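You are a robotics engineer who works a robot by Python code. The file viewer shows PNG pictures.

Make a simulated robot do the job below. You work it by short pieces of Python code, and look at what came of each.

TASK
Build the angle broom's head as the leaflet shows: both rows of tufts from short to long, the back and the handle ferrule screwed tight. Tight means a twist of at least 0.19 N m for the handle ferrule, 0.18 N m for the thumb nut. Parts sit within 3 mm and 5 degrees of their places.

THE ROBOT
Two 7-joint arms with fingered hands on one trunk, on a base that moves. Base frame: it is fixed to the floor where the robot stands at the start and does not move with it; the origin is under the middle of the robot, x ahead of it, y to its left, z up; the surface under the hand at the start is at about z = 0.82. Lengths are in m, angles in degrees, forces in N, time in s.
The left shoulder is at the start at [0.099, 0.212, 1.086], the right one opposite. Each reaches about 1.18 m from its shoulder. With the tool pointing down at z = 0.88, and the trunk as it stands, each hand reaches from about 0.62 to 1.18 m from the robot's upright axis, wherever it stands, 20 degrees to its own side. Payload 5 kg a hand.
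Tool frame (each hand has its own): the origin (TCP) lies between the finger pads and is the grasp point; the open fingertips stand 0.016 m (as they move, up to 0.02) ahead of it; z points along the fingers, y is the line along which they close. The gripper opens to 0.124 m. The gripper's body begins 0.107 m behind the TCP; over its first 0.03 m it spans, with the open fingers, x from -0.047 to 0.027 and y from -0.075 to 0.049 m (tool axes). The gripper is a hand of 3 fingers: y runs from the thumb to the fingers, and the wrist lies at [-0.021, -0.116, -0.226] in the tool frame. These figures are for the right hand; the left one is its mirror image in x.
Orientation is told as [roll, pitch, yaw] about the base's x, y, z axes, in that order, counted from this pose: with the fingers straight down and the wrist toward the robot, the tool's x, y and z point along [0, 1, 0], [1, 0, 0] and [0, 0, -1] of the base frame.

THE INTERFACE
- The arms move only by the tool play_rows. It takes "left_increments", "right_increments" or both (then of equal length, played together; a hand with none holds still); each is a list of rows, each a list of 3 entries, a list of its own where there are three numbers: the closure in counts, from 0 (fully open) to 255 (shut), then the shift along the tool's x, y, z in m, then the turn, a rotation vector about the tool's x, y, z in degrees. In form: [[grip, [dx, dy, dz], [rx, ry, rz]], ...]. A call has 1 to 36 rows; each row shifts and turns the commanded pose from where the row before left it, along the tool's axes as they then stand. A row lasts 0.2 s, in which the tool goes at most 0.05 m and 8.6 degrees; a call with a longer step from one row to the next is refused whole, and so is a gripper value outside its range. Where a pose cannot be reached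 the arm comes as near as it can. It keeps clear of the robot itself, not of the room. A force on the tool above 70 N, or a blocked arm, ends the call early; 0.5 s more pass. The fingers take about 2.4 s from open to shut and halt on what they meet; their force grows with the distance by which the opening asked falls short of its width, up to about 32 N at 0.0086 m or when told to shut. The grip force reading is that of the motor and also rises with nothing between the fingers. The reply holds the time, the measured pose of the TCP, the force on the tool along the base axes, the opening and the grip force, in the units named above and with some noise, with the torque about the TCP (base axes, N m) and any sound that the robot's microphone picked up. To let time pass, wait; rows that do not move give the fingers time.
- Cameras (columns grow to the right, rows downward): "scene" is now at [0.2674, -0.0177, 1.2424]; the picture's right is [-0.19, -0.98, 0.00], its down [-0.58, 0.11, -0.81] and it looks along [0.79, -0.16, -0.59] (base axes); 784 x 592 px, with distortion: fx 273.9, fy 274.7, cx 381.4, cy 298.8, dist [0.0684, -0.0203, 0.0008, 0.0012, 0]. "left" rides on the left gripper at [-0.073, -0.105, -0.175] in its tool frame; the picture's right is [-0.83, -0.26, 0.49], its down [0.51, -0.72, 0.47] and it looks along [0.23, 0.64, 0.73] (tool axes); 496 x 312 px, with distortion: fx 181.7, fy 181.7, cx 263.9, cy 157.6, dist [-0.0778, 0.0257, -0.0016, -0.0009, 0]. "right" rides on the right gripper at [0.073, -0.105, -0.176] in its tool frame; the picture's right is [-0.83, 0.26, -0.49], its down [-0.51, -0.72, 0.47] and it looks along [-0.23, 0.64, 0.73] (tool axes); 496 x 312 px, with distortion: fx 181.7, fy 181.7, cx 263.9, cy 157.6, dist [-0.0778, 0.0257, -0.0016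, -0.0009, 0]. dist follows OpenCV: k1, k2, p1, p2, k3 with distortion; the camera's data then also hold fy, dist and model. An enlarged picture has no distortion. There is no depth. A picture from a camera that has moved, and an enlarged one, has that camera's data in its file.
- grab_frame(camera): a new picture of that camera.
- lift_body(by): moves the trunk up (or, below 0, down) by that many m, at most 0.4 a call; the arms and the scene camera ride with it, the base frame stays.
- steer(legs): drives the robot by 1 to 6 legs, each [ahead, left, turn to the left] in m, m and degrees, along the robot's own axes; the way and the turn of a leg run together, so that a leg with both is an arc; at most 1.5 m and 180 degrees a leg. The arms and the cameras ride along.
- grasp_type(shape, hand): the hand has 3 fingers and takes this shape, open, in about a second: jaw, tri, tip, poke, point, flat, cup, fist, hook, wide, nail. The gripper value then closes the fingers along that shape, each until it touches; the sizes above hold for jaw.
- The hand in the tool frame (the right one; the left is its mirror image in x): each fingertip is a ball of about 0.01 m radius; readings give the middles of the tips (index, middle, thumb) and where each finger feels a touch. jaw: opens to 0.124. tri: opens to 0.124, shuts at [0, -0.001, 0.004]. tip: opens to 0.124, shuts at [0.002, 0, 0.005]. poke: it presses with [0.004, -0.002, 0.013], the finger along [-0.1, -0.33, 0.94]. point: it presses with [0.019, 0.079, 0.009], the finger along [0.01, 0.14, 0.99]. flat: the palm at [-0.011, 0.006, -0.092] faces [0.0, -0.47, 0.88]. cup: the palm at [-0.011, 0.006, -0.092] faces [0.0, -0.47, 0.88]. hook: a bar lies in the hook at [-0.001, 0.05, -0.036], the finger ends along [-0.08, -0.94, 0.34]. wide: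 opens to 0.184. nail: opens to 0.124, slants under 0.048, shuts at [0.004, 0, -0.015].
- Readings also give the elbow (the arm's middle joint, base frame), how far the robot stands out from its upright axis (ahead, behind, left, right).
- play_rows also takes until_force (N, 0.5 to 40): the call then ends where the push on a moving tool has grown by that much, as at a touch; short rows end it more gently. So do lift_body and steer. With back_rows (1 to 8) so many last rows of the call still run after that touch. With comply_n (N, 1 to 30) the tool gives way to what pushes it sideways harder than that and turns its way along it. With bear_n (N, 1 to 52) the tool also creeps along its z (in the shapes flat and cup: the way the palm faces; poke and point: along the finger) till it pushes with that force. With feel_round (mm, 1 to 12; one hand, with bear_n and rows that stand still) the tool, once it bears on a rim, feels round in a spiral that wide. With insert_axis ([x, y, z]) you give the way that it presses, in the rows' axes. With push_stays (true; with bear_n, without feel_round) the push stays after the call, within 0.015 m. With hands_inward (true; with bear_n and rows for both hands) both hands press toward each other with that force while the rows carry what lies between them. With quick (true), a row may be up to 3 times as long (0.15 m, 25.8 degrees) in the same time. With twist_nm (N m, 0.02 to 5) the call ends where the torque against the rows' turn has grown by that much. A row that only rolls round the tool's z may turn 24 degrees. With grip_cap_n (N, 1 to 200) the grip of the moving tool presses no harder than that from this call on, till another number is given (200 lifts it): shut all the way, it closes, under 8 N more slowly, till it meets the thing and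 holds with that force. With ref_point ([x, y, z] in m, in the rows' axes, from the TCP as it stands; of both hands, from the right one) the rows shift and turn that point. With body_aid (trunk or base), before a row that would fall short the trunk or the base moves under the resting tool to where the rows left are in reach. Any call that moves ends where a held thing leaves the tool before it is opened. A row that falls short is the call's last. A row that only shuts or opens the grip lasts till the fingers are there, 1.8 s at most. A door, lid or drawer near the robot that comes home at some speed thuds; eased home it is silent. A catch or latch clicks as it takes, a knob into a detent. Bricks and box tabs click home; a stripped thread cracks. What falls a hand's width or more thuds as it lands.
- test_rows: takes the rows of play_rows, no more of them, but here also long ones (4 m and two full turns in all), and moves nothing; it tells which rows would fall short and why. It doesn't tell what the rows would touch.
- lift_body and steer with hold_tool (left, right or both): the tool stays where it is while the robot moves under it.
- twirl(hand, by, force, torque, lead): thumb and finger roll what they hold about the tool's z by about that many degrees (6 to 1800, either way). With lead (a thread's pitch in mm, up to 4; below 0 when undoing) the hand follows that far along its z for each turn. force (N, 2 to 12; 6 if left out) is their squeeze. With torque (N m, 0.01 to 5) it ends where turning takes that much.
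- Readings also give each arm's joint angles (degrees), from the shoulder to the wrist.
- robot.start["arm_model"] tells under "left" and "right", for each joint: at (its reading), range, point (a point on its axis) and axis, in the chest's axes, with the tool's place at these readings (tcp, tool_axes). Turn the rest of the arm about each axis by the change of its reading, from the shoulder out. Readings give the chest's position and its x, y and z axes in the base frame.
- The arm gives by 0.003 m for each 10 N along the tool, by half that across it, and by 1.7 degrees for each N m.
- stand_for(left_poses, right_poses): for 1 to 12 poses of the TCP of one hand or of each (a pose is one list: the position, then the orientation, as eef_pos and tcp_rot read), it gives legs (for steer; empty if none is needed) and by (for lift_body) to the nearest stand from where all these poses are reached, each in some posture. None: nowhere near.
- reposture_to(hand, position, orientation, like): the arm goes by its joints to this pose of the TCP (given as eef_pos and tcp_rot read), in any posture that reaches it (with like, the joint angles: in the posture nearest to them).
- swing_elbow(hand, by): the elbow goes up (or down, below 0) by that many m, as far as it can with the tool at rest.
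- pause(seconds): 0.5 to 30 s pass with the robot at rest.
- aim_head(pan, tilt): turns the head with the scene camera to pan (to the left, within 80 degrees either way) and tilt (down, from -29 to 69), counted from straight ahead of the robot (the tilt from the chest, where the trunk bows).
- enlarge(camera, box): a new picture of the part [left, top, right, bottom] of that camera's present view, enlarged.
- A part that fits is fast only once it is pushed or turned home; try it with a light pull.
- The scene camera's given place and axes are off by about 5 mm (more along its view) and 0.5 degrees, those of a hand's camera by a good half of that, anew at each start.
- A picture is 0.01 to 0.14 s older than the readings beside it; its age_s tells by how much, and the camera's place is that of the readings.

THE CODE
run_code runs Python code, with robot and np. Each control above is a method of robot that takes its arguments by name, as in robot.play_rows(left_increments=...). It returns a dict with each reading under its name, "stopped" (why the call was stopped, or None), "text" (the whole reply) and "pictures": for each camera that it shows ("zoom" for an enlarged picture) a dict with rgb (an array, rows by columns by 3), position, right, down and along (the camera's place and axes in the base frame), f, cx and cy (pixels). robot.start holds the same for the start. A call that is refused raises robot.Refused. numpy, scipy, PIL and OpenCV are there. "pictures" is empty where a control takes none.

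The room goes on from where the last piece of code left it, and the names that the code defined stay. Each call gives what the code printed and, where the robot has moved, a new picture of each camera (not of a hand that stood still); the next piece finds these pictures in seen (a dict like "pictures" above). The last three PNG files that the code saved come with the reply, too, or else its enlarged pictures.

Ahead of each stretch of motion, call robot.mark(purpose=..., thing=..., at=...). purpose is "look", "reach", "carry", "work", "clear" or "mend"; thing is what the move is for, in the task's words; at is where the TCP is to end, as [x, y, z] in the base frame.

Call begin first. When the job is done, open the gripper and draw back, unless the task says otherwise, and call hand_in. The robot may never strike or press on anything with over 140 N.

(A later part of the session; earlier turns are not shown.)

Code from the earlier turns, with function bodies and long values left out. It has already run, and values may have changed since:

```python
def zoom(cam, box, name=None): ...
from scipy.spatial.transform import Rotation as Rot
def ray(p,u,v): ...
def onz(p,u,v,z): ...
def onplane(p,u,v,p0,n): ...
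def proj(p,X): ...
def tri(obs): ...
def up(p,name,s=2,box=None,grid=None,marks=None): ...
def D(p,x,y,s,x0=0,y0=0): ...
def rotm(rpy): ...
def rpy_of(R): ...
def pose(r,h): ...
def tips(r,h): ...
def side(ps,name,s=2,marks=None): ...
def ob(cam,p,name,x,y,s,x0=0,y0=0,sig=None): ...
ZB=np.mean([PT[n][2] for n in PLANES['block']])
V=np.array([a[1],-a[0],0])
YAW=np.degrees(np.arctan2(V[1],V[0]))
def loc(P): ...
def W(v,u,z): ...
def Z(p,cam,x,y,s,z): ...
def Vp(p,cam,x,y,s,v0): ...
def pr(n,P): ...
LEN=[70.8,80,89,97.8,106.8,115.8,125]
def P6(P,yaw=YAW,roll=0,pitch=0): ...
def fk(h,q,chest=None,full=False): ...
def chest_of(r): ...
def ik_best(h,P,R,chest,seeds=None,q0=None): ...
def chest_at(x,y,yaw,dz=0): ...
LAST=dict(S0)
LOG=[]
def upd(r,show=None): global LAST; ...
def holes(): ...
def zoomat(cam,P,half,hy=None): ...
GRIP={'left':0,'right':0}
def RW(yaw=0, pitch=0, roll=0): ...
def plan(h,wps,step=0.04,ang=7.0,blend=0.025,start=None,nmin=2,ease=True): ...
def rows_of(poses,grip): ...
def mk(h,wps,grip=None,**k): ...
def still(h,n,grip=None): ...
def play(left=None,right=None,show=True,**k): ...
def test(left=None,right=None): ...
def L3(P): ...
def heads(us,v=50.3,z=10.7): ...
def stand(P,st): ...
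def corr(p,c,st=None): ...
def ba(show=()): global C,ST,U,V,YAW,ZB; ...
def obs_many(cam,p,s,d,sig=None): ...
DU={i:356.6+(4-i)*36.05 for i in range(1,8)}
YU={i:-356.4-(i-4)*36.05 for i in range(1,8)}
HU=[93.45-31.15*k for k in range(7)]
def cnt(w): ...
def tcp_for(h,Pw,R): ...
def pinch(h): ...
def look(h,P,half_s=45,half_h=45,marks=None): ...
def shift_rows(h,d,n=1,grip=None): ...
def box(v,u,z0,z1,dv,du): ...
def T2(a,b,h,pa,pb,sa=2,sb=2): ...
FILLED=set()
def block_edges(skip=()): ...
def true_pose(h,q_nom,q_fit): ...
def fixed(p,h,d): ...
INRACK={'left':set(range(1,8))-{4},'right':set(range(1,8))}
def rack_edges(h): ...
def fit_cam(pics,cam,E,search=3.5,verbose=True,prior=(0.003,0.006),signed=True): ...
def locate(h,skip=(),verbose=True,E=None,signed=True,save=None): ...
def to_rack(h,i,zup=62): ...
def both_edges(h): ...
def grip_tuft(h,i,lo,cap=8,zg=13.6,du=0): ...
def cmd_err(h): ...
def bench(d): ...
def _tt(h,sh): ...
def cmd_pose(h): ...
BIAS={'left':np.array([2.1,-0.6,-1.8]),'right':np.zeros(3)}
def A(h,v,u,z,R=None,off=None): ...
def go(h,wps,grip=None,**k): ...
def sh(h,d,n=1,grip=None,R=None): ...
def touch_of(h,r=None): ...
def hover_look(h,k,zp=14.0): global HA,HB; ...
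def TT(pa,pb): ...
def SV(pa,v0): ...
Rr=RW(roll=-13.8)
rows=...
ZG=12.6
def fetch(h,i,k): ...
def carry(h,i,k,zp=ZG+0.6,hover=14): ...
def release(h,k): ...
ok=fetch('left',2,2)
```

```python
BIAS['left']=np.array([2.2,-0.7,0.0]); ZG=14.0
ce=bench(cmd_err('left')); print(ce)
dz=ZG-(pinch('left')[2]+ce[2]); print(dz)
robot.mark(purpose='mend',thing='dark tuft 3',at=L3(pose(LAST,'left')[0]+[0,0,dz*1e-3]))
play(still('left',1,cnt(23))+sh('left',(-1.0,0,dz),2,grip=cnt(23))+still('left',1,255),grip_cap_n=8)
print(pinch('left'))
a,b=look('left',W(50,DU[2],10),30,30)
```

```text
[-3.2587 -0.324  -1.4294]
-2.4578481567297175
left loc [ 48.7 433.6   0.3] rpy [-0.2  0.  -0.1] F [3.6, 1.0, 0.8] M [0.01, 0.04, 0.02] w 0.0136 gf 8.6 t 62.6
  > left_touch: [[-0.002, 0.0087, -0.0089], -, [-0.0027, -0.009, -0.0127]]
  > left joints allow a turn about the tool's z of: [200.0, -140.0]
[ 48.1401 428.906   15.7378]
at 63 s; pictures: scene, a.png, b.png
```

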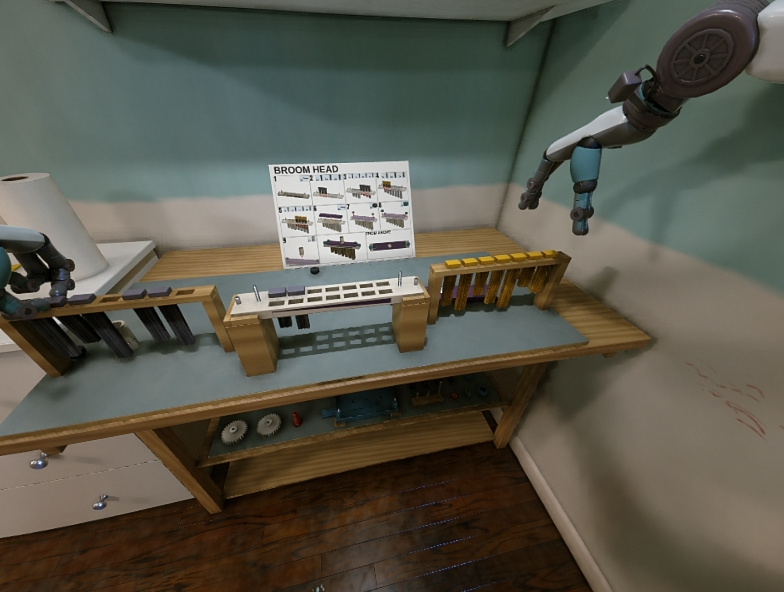

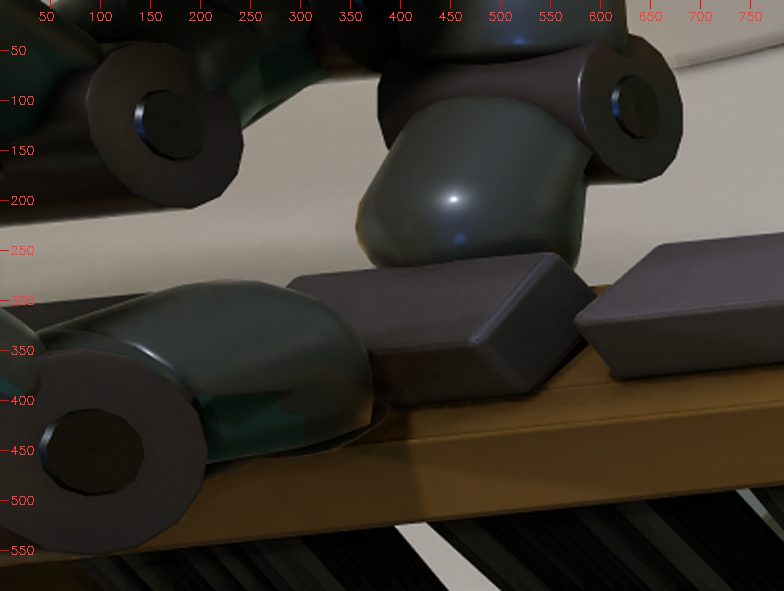

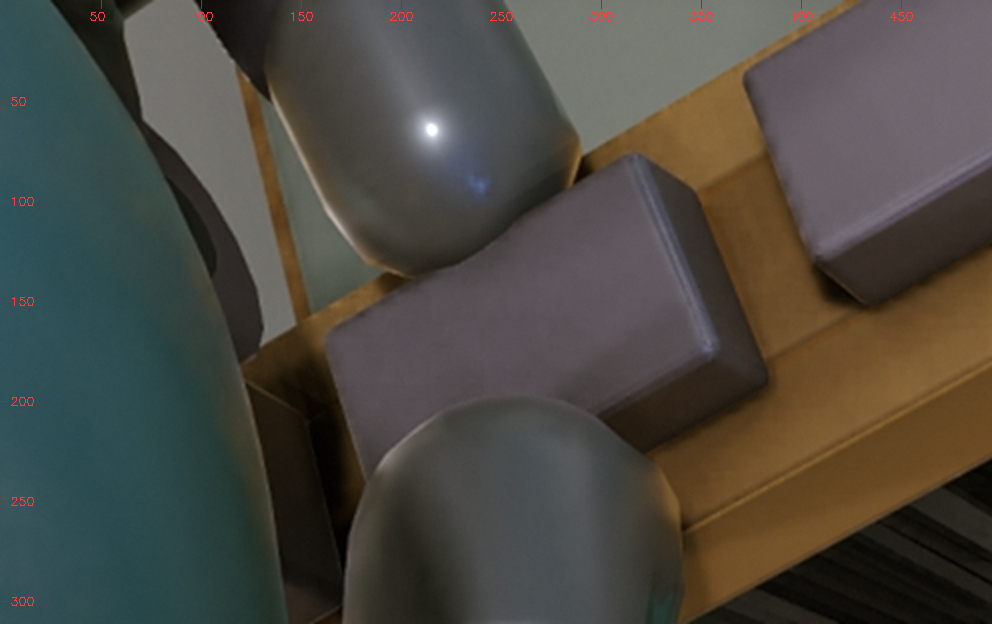

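```python
def carry(h,i,k,zp=None,hover=14):
    us=DU if h=='left' else YU; vh=12.55 if h=='left' else -12.55
    zp=zp or pinch(h)[2]+BIAS[h][2]
    global ZP; ZP=zp
    Pc,Rc=cmd_pose(h); zt=zp+LEN[k]; ft=np.array(LAST[h+'_fingertips']); off=(ft[0]+ft[2])/2
    off[1]+=0.0005
    Fv=np.array(LAST[h+'_wrist_force'])@V; dv=np.clip(Fv*0.7,-3,3) if abs(Fv)>1.2 else 0
    P0=Pc+V*dv*1e-3+[0,0,.003]
    P1=P0.copy(); P1[2]=A(h,0,0,zt+56,off=off)[2]
    P2=A(h,vh,HU[k],zt+56,off=off); P3=A(h,vh,HU[k],zt+hover,off=off)
    robot.mark(purpose='carry',thing=('dark' if h=='left' else 'yellow')+' tuft %d'%(k+1),at=L3(A(h,vh,HU[k],zp)))
    INRACK[h].discard(i)
    Pm=P0.copy(); Pm[2]=A(h,0,0,zt+34,off=off)[2]
    up1=[(Pc,Rc)]+plan(h,[(Pm,RW())],start=(P0,Rc),step=0.026)
    rest=plan(h,[(P1,RW()),(P2,None),(P3,None)],start=up1[-1],step=0.03,blend=[0.02,0.018])
    play(rows_of(up1+rest[1:],GRIP[h])+still(h,1))
carry('left',2,2)
lo=hover_look('left',2,ZP-1.5)
```

```text
left loc [  9.5  37.  104.2] rpy [-0.1  0.  -0.1] F [-0.6, 0.4, 0.2] M [-0.01, -0.01, -0.01] w 0.009 gf 8.6 t 68.2
  > left_touch: [[-0.0016, 0.0074, -0.0075], -, [0.0019, -0.0092, -0.0056]]
  > left joints allow a turn about the tool's z of: [230.0, -110.0]
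fit left n 296 med 0.24 [-1.2 -3.   3.2] [-0.55  0.53  0.07]
true TCP [ 11.8  36.6 102.3] [-0.3  0.7 -0.2] pinch [ 10.6  32.1 117.4] err [ 2.3 -0.4 -1.9]
cmd-meas [ 0.6 -0.1 -1.3] bottom z 14.2
at 68 s; pictures: scene, left, a.png, b.png
```

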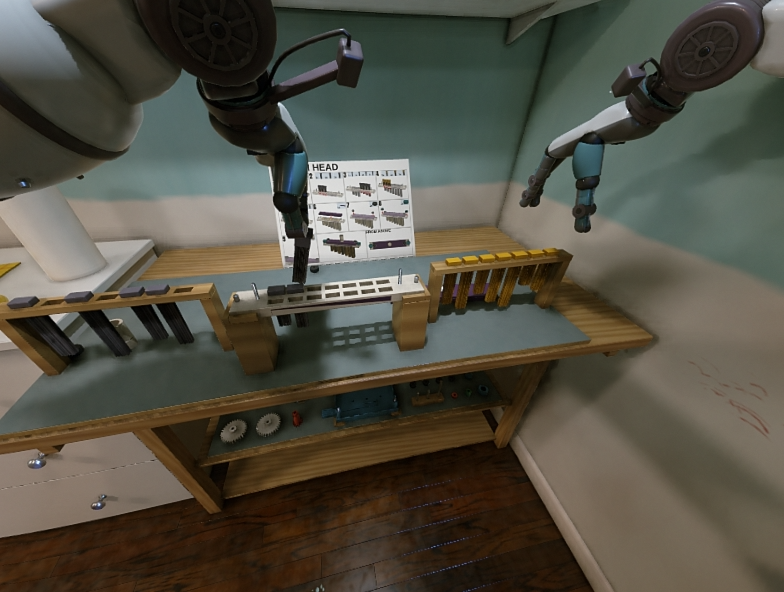

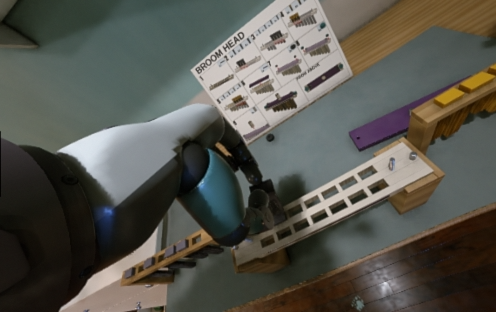

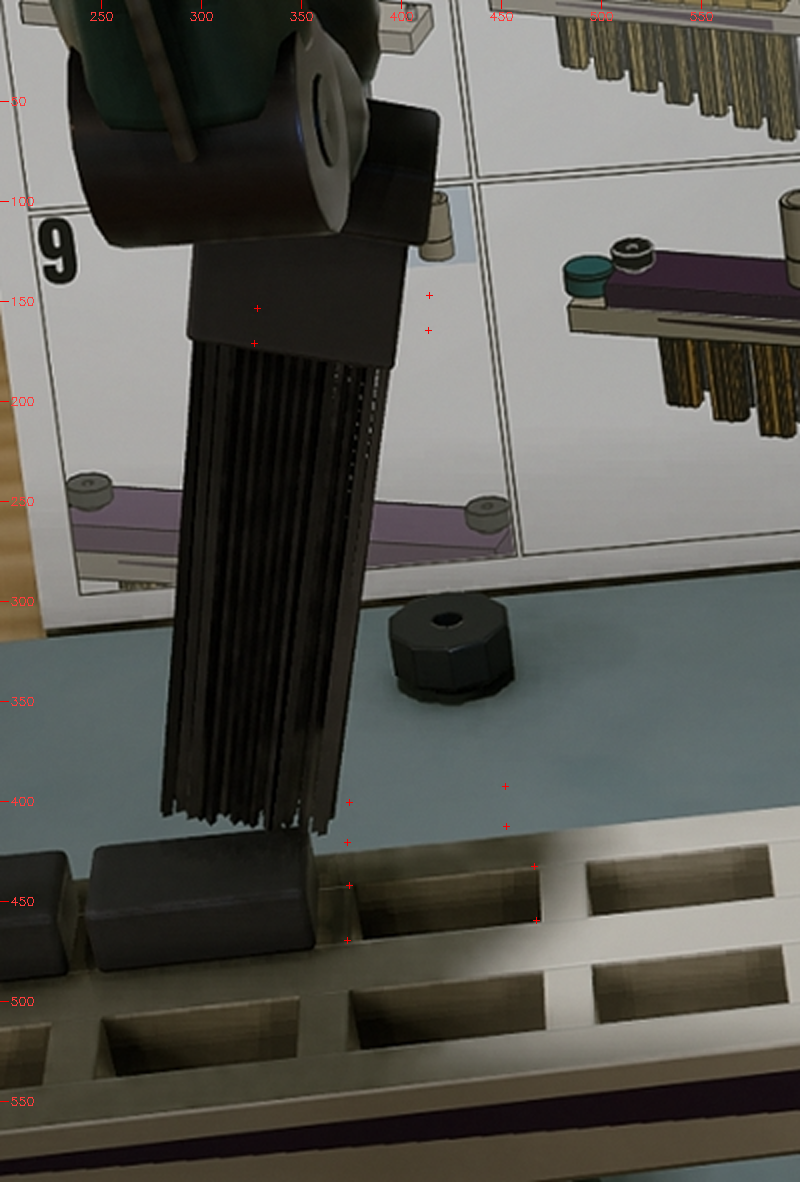

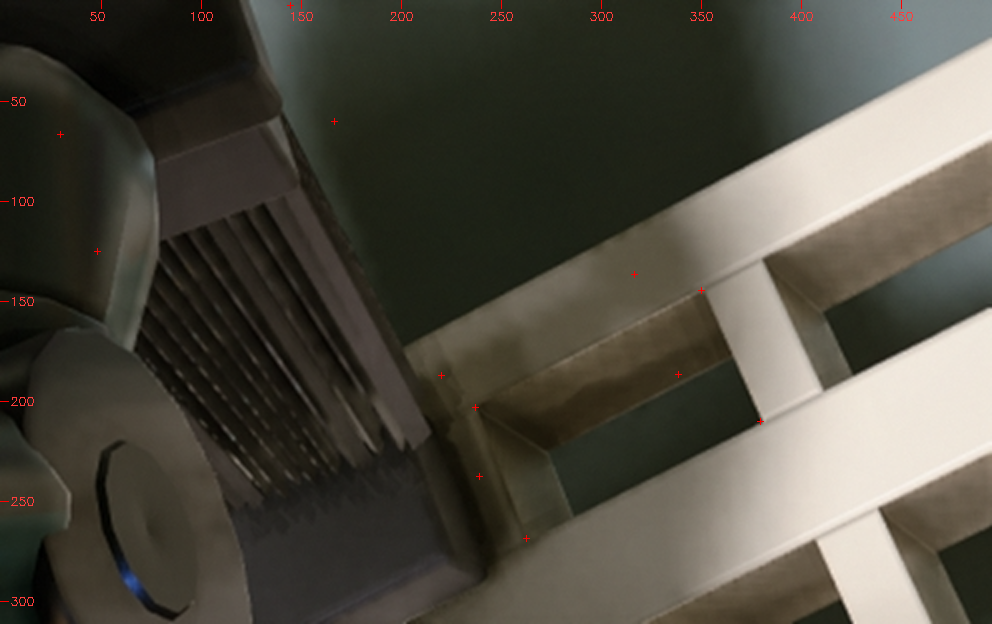

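```python
def tuft_pose(pfr,bfr,pfl,bfl,sgn=1):
    """pfr,bfr: (scene px, hand px) of the plug's and bristles' bottom front corner on the hand camera's side; pfl,bfl: scene px of the other corner"""
    pf,e1=TT(*pfr); bf,e2=TT(*bfr); pl=SV(pfl,pf[0]); bl=SV(bfl,bf[0])
    plug=np.array([pf[0]+6.1,(pf[1]+pl[1])/2,(pf[2]+pl[2])/2]); bot=np.array([bf[0]+4.8,(bf[1]+bl[1])/2,(bf[2]+bl[2])/2])
    ax=bot-plug; print('plug',plug,'bot',bot,'err',e1,e2,'roll',np.degrees(np.arctan2(ax[1],-ax[2])).round(1),'pitch',np.degrees(np.arctan2(ax[0],-ax[2])).round(1),'w',round(abs(pf[1]-pl[1]),1),round(abs(bf[1]-bl[1]),1))
    return plug,bot
def upright(h,k,plug,bot,lo,zb=5,pitch=True):
    vh=12.55 if h=='left' else -12.55
    ax=W(*bot)-W(*plug); Ln=np.linalg.norm(ax); ax/=Ln
    if not pitch: ax=ax-V*(ax@V); ax/=np.linalg.norm(ax)
    c=np.cross(ax,[0,0,-1.]); dR=Rot.from_rotvec(c/np.linalg.norm(c)*np.arcsin(np.linalg.norm(c))).as_matrix()
    Pc,Rc=cmd_pose(h); Pm,Rm=pose(LAST,h)
    B=W(*bot)-lo['err']                  # tuft tip in the arm's frame
    tgt=W(vh,HU[k],zb)-lo['err']
    Pn=tgt+dR@(Pm-B); Rn=dR@Rm
    P1=Pn+[0,0,max(0,bot[2]-zb)*1e-3*0.9]
    return rows_of(plan(h,[(P1,Rn),(Pn,None)],start=(Pc,Rc),step=0.006,ang=4.5,blend=0.003),GRIP[h]),Rn
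print(LAST['left_fingertips'])
plug,bot=tuft_pose(((393,368),(300,186)),((330,833),(425,441)),(187,337),(161,812))
```

```text
[[-0.006, 0.0142, -0.0147], [0.0118, -0.0025, -0.0711], [-0.0031, -0.0169, -0.0155]]
plug [12.4  37.35 84.25] bot [18.   54.65 15.35] err 0.6 1.6 roll 14.1 pitch 4.6 w 22.7 19.9
at 68 s; pictures: none, as the robot has not moved
```

```python
rows,Rn=upright('left',2,plug,bot,lo,zb=6)
robot.mark(purpose='carry',thing='dark tuft 3',at=L3(A('left',12.55,HU[2],16)))
play(rows+still('left',2))
lo=hover_look('left',2,17.5)
```

```text
left loc [12.4 35.5 96.9] rpy [-14.3   4.3  -0.6] F [-0.4, -0.2, 0.2] M [-0.01, 0.01, -0.01] w 0.0085 gf 8.1 t 70.1
  > left_mean force: [-0.23, -0.06, -0.26]
  > left_touch: [[-0.0015, 0.0078, -0.0072], -, [0.0024, -0.0087, -0.0057]]
  > right_mean force: [-0.24, 0.45, -0.24]
  > left joints allow a turn about the tool's z of: [230.0, -120.0]
fit left n 280 med 0.25 [-2.8 -5.2  3.1] [-0.8   0.64 -0.16]
true TCP [15.6 35.  96.1] [-14.7   5.3  -0.7] pinch [ 16.4  34.3 112.5] err [ 3.2 -0.5 -0.9]
cmd-meas [-1.  -0.8 -0.2] bottom z 6.0
at 70 s; pictures: scene, left, a.png, b.png
```

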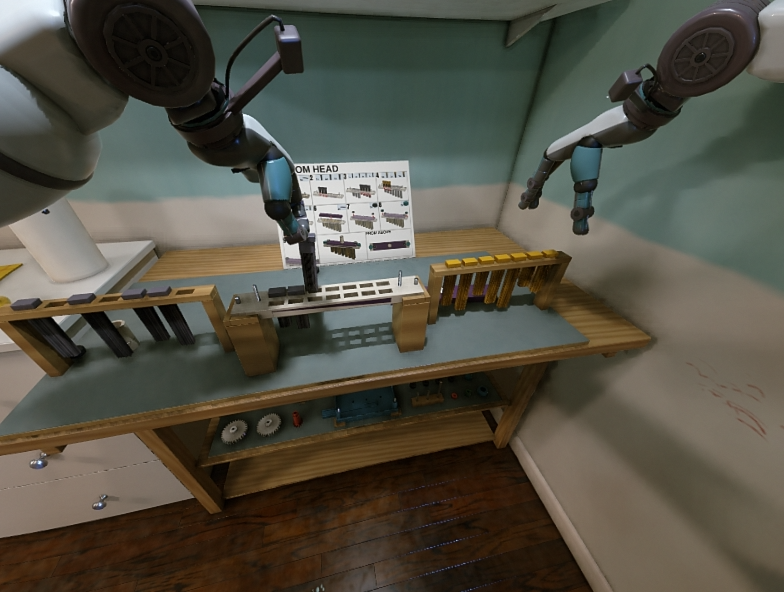

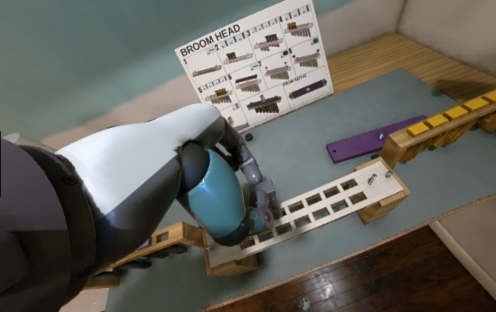

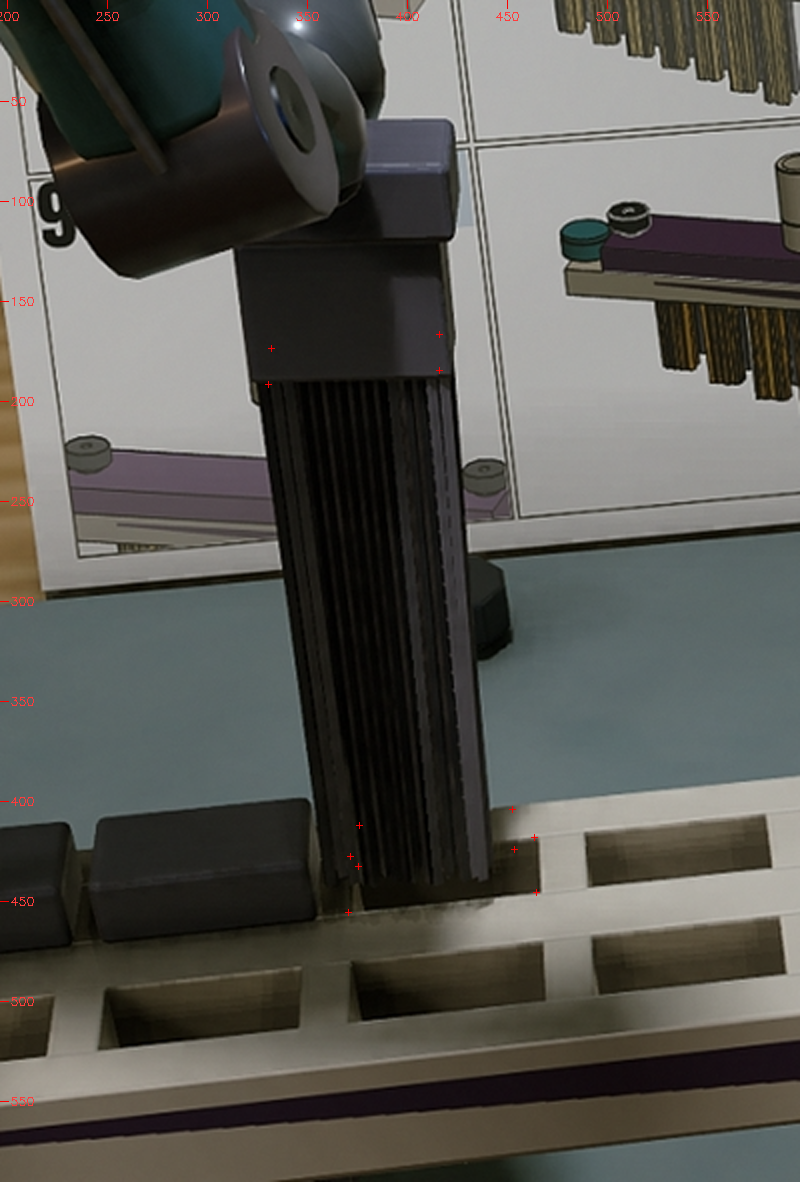

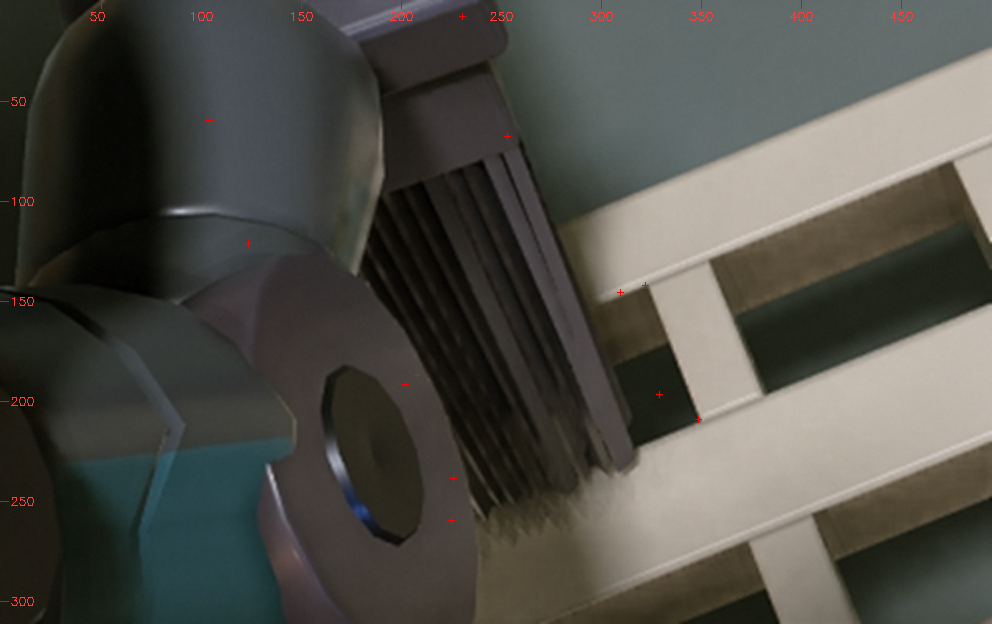

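```python
plug,bot=tuft_pose(((453,376),(518,146)),((490,879),(634,466)),(251,381),(325,884))
```

```text
plug [12.9  31.55 77.15] bot [ 7.5  35.15  5.9 ] err 1.0 1.2 roll 2.9 pitch -4.3 w 23.3 20.5
at 70 s; pictures: none, as the robot has not moved
```

```python
def insert(h,k,plug,bot,lo,seat=-18,uf=5,nudge=(0,0)):
    vh=12.55 if h=='left' else -12.55
    Pc,Rc=cmd_pose(h); Pm,Rm=pose(LAST,h); e=lo['err']
    B=W(*bot)-e; G=W(*plug)-e; ax=(B-G); Ln=np.linalg.norm(ax); ax/=Ln
    c=np.cross(ax,[0,0,-1.]); rv=c/np.linalg.norm(c)*np.arcsin(np.linalg.norm(c))
    Pm=Pm+0.3*(Pc-Pm)
    def at(f,zb,dv=0,du=0):
        dR=Rot.from_rotvec(rv*f).as_matrix(); return W(vh+dv,HU[k]+du,zb)-e+dR@(Pm-B),dR@Rc
    L=Ln*1e3
    a=plan(h,[at(0,max(bot[2]*0.6,4))],start=(Pc,Rc),step=0.004,ease=False,nmin=1)
    b=plan(h,[at(0,-8),at(1,-L+12,*nudge),at(1,-L+seat-2.5,*nudge)],start=a[-1],step=0.0049,ang=1.5,blend=0,ease=False)
    rows=rows_of(a+[a[-1]]+b[1:],GRIP[h]); assert len(rows)<=36,len(rows)
    robot.mark(purpose='carry',thing=('dark' if h=='left' else 'yellow')+' tuft %d'%(k+1),at=L3(b[-1][0]))
    play(rows,until_force=uf)
    print('pinch reading',np.round(pinch(h),1))
    return b[-1][1]
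Rn=insert('left',2,plug,bot,lo)
a,b=look('left',W(12.6,HU[2],10),30,30)
```

```text
left loc [10.2 36.1 20.3] rpy [-17.1   0.3  -0.8] F [1.3, -1.7, -0.3] M [-0.03, -0.01, 0.05] w 0.0087 gf 8.5 t 74.8
STOPPED: stopped in row 21 (left hand): the force on the tool changed by as much as was asked; the commanded pose now lies on the row's line, as far along as the tool got
  > left_touch: [[-0.0013, 0.008, -0.0063], -, [0.0018, -0.008, -0.0068]]
  > left joints allow a turn about the tool's z of: [240.0, -100.0]
  > stopped in row 21 (left hand): the force on the tool changed by as much as was asked; the commanded pose now lies on the row's line, as far along as the tool got
pinch reading [ 9.2 36.9 36.5]
at 75 s; pictures: scene, left, a.png, b.png
```

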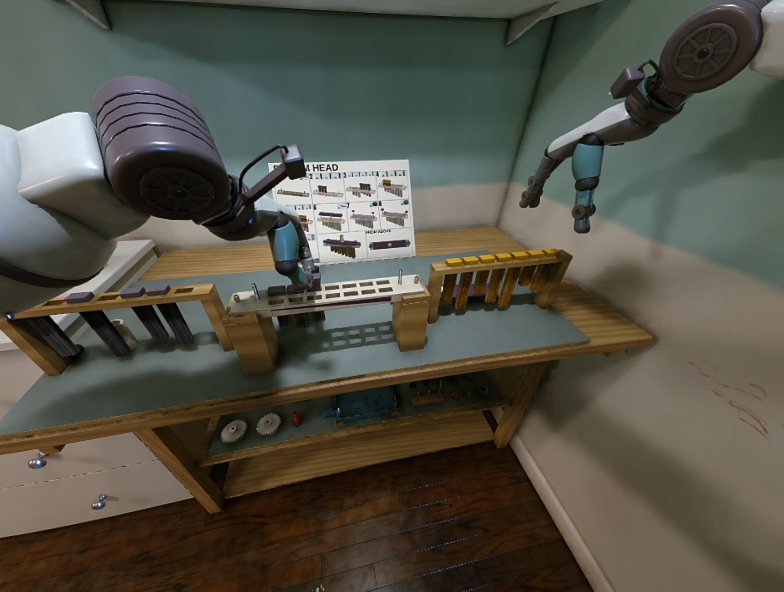

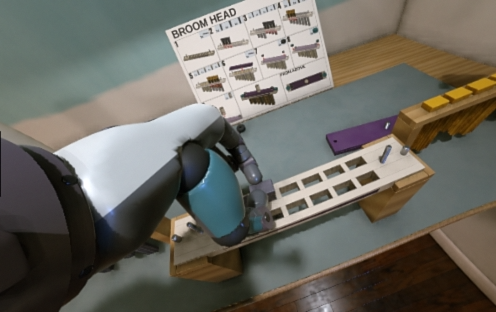

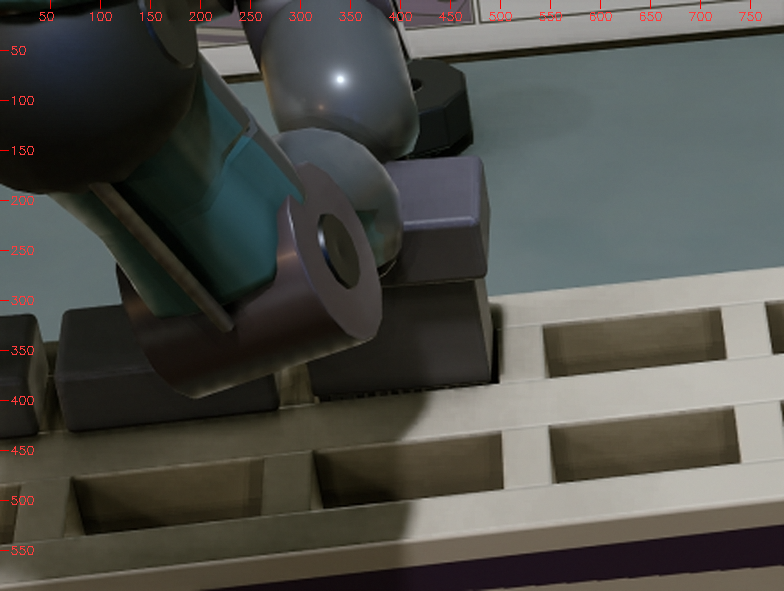

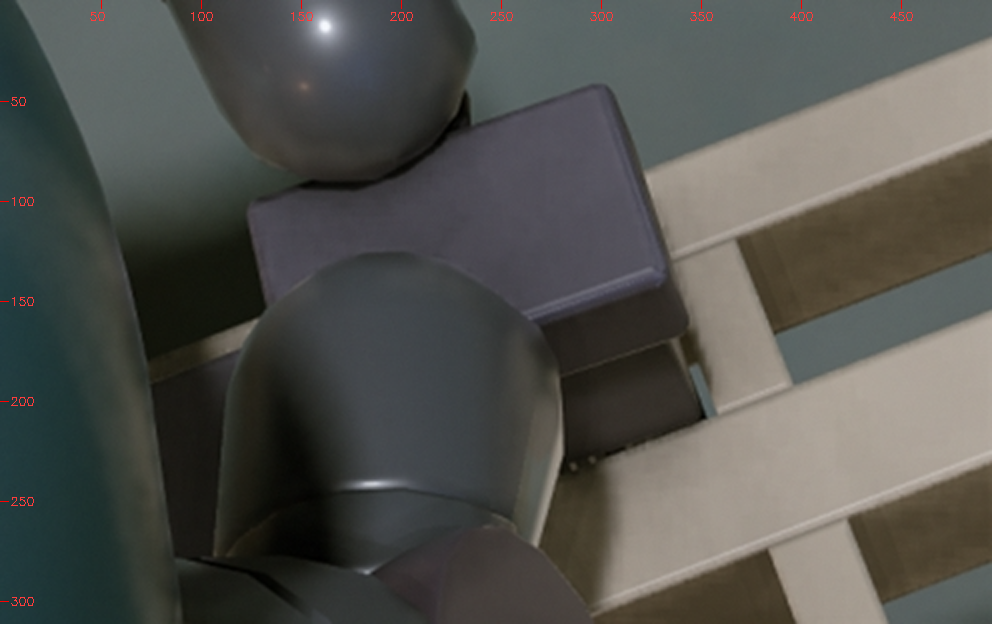

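```python
def home(h,k,d,depth=21,uf=6):
    Pc,Rc=cmd_pose(h)
    robot.mark(purpose='work',thing=('dark' if h=='left' else 'yellow')+' tuft %d'%(k+1),at=L3(Pc-[0,0,.018]))
    play(sh(h,(d[0],d[1],0.5),1,R=Rc)+sh(h,(0,0,-depth),7,R=Rc),until_force=uf); print('pinch reading',np.round(pinch(h),1))
home('left',2,(0.4,-1.3))
a,b=look('left',W(12.6,HU[2],10),30,30)
```

```text
left loc [10.1 35.8 19.3] rpy [-17.1   0.3  -0.7] F [1.1, -0.5, 0.1] M [0.0, -0.02, 0.03] w 0.0086 gf 8.5 t 76.1
STOPPED: stopped in row 4 (left hand): the force on the tool changed by as much as was asked; the commanded pose now lies on the row's line, as far along as the tool got
  > left_touch: [[-0.0008, 0.0071, -0.0075], -, [0.0036, -0.0079, -0.0066]]
  > left joints allow a turn about the tool's z of: [240.0, -100.0]
  > stopped in row 4 (left hand): the force on the tool changed by as much as was asked; the commanded pose now lies on the row's line, as far along as the tool got
pinch reading [ 9.  36.5 35.5]
at 76 s; pictures: scene, a.png, b.png
```

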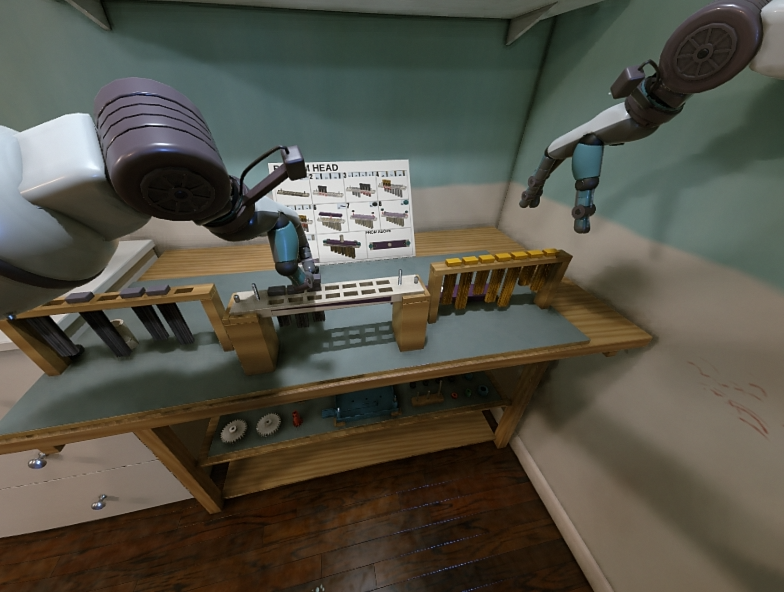

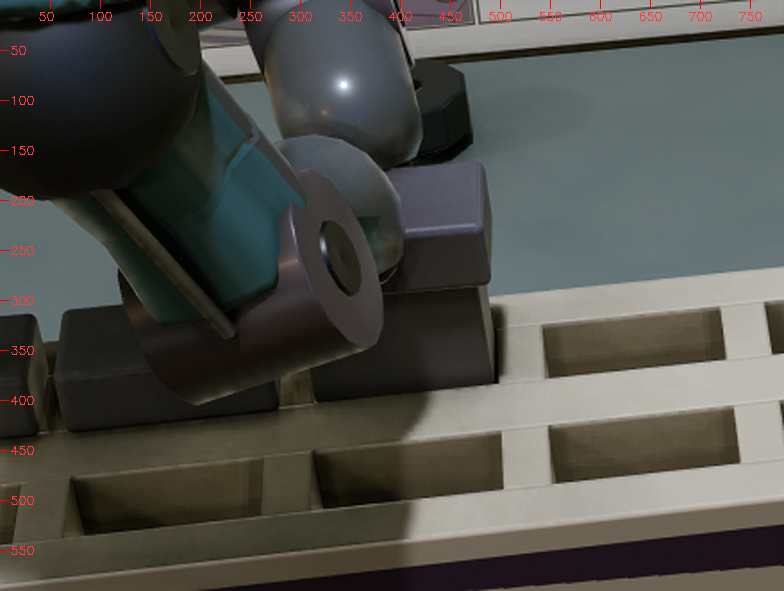

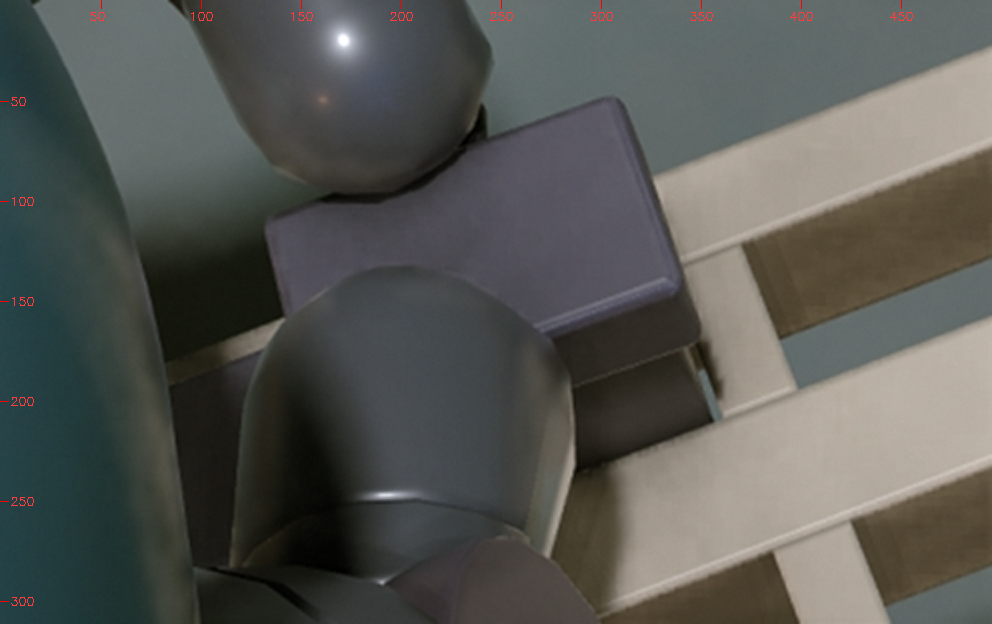

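```python
print(bench(cmd_err('left')))
home('left',2,(1.3,-0.3))
a,b=look('left',W(12.6,HU[2],10),30,30)
```

```text
[ 0.6205 -1.2682  0.1303]
left loc [12.1 34.7  3.1] rpy [-17.1   0.3  -0.8] F [1.3, -0.4, 1.4] M [-0.01, -0.01, 0.0] w 0.0073 gf 8.4 t 78.4
STOPPED: stopped in row 8 (left hand): the force on the tool changed by as much as was asked; the commanded pose now lies on the row's line, as far along as the tool got
  > left_touch: [[-0.0024, 0.0085, -0.0068], -, [0.0028, -0.0092, -0.0055]]
  > left joints allow a turn about the tool's z of: [240.0, -100.0]
  > stopped in row 8 (left hand): the force on the tool changed by as much as was asked; the commanded pose now lies on the row's line, as far along as the tool got
pinch reading [11.  34.1 18.8]
at 78 s; pictures: scene, left, a.png, b.png
```

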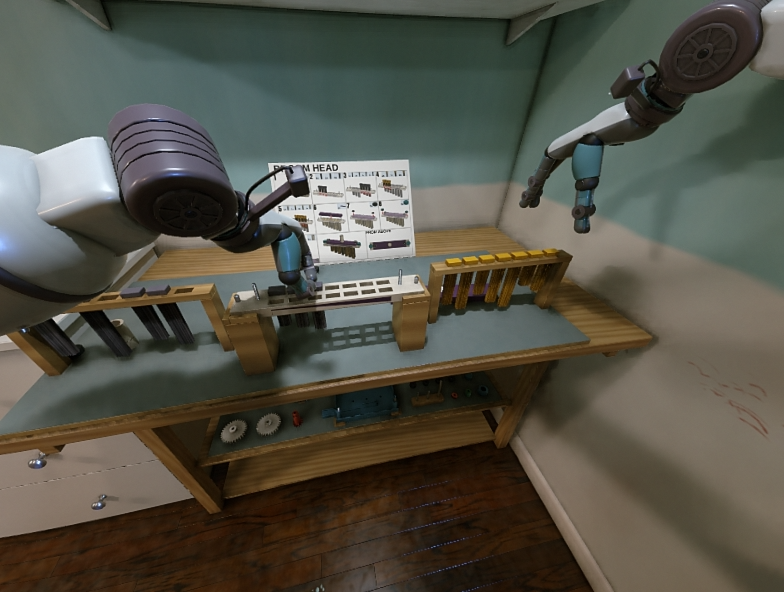

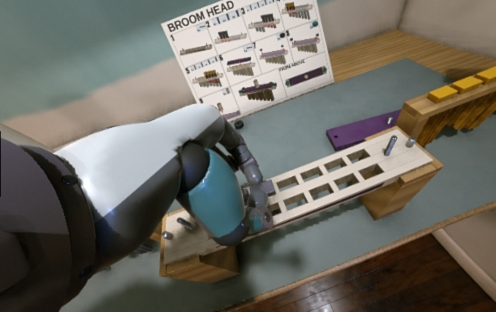

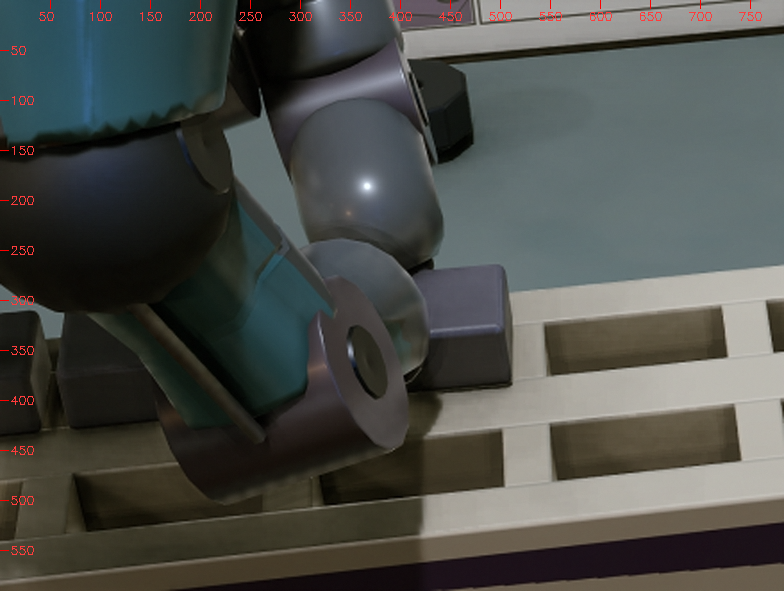

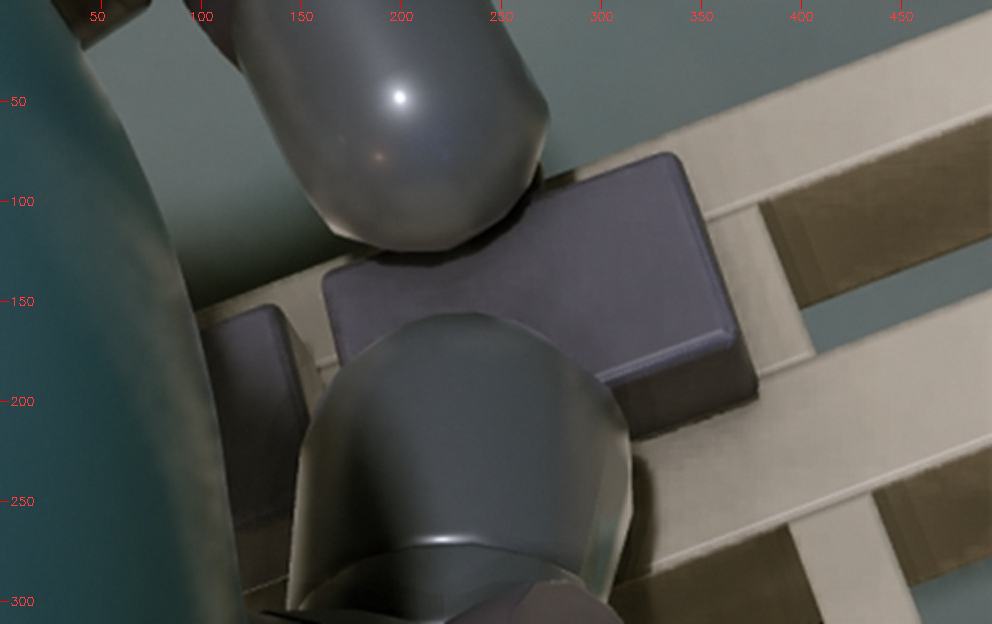

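```python
release('left',2)
h='left'; Pc,Rc=cmd_pose(h); P1=Pc.copy(); P1[2]=ZB+0.058
T=W(50.4-2.2,DU[5]+0.7,58)
robot.mark(purpose='reach',thing='dark tuft 4',at=L3(W(48.2,DU[5],15)))
play(rows_of(plan(h,[(P1,Rc),(T,RW())],start=(Pc,Rc),step=0.035,blend=0.02),cnt(24)))
upd(robot.grasp_type(shape='tri',hand='left')); GRIP['left']=0
play(go('left',[(W(48.2,DU[5]+0.7,34),RW())],grip=cnt(26),step=0.004,ease=False)+still('left',1,cnt(26)))
print(LAST['left_fingertips'])
a,b=look('left',W(50,DU[5],20),40,40,marks=tips(LAST,'left'))
```

```text
> left_mean force: [0.36, 0.11, 0.24]
  > right_mean force: [-0.08, 0.13, -0.21]
  > left joints allow a turn about the tool's z of: [240.0, -100.0]
left loc [ 48.2 322.3  58.3] rpy [ 0.1  0.3 -0.2] F [1.0, -0.2, -0.1] M [-0.03, 0.02, 0.01] w 0.0244 gf 0.1 t 82.6
  > left joints allow a turn about the tool's z of: [200.0, -130.0]
left loc [ 45.  322.6  34.5] rpy [ 0.   0.2 -0.1] F [1.4, 0.1, 0.6] M [0.01, 0.01, -0.02] w 0.0297 gf 3.2 t 85.8
  > left joints allow a turn about the tool's z of: [210.0, -130.0]
[[-0.0116, 0.0212, 0.0045], [0.0125, 0.0215, 0.0044], [-0.0005, -0.0266, 0.0029]]
at 86 s; pictures: scene, left, a.png, b.png
```

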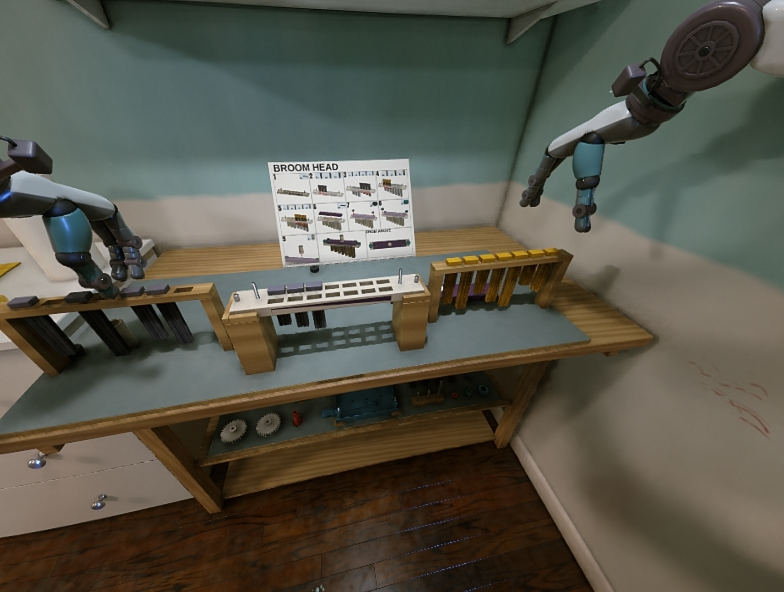

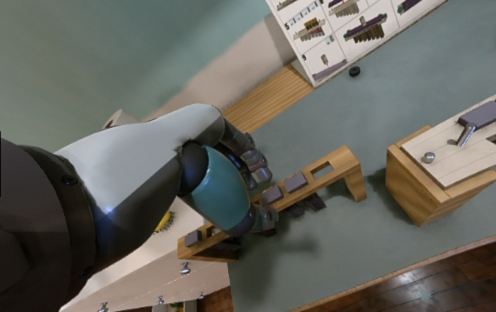

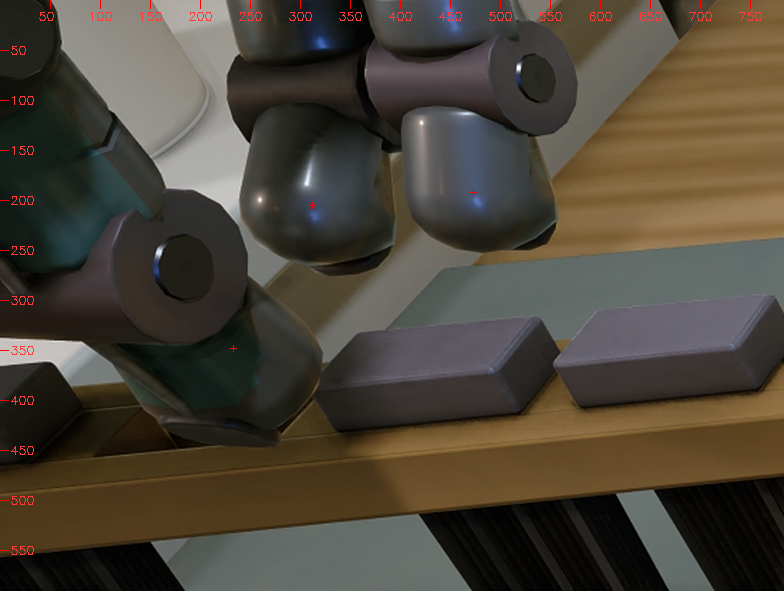

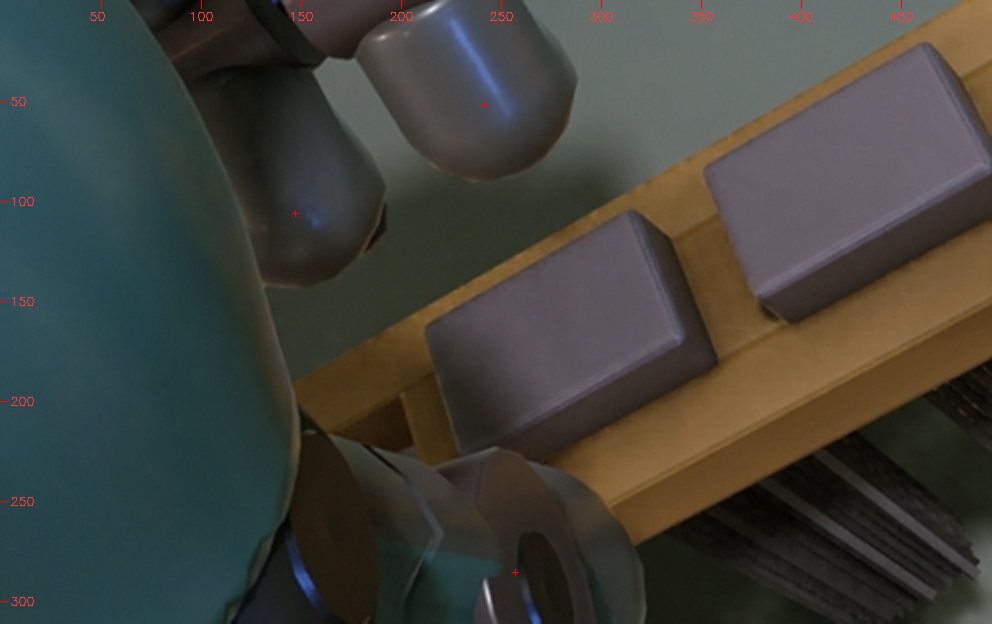

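```python
OFFT={'left':np.array([0.0003,0.0,0.004]),'right':np.array([-0.0003,0.0,0.004])}
lo=locate('left',E=both_edges('left'),signed=False)
Pc,Rc=cmd_pose('left'); print('cmd',loc(Pc),rpy_of(Rc)-[0,0,YAW])
e=bench(lo['err']); e[2]=0; print(e)
T=W(*(np.array([50.4,DU[5]-0.4,14.2])-e*0.5-BIAS['left']*0.5))
play(rows_of(plan('left',[(T+[0,0,.012],RW()),(T,None)],start=(Pc,Rc),step=0.0049,blend=0.003,ease=False),cnt(24))+still('left',1,cnt(24)),until_force=4)
print(LAST['left_fingertips'])
a,b=look('left',W(50,DU[5],10),30,30,marks=tips(LAST,'left'))
```

```text
fit left n 124 med 0.27 [-1.6  0.1  1.8] [-0.16  0.49  0.03]
true TCP [ 45.6 323.1  32.8] [-0.3  0.6 -0.3] pinch [ 42.8 317.1  29.2] err [ 0.6  0.6 -1.7]
cmd [ 45.884  322.2457  33.4299] [ 0.0426 -0.046   0.0209]
[0.5717 0.5712 0.    ]
left loc [ 47.  321.3  14.9] rpy [ 0.1  0.2 -0.1] F [0.9, -0.2, 0.0] M [0.0, 0.02, 0.01] w 0.0253 gf 0.0 t 87.1
  > left joints allow a turn about the tool's z of: [210.0, -140.0]
[[-0.0114, 0.0213, 0.0048], [0.0115, 0.0219, 0.0048], [0.0002, -0.0226, 0.0044]]
at 87 s; pictures: scene, left, a.png, b.png
```

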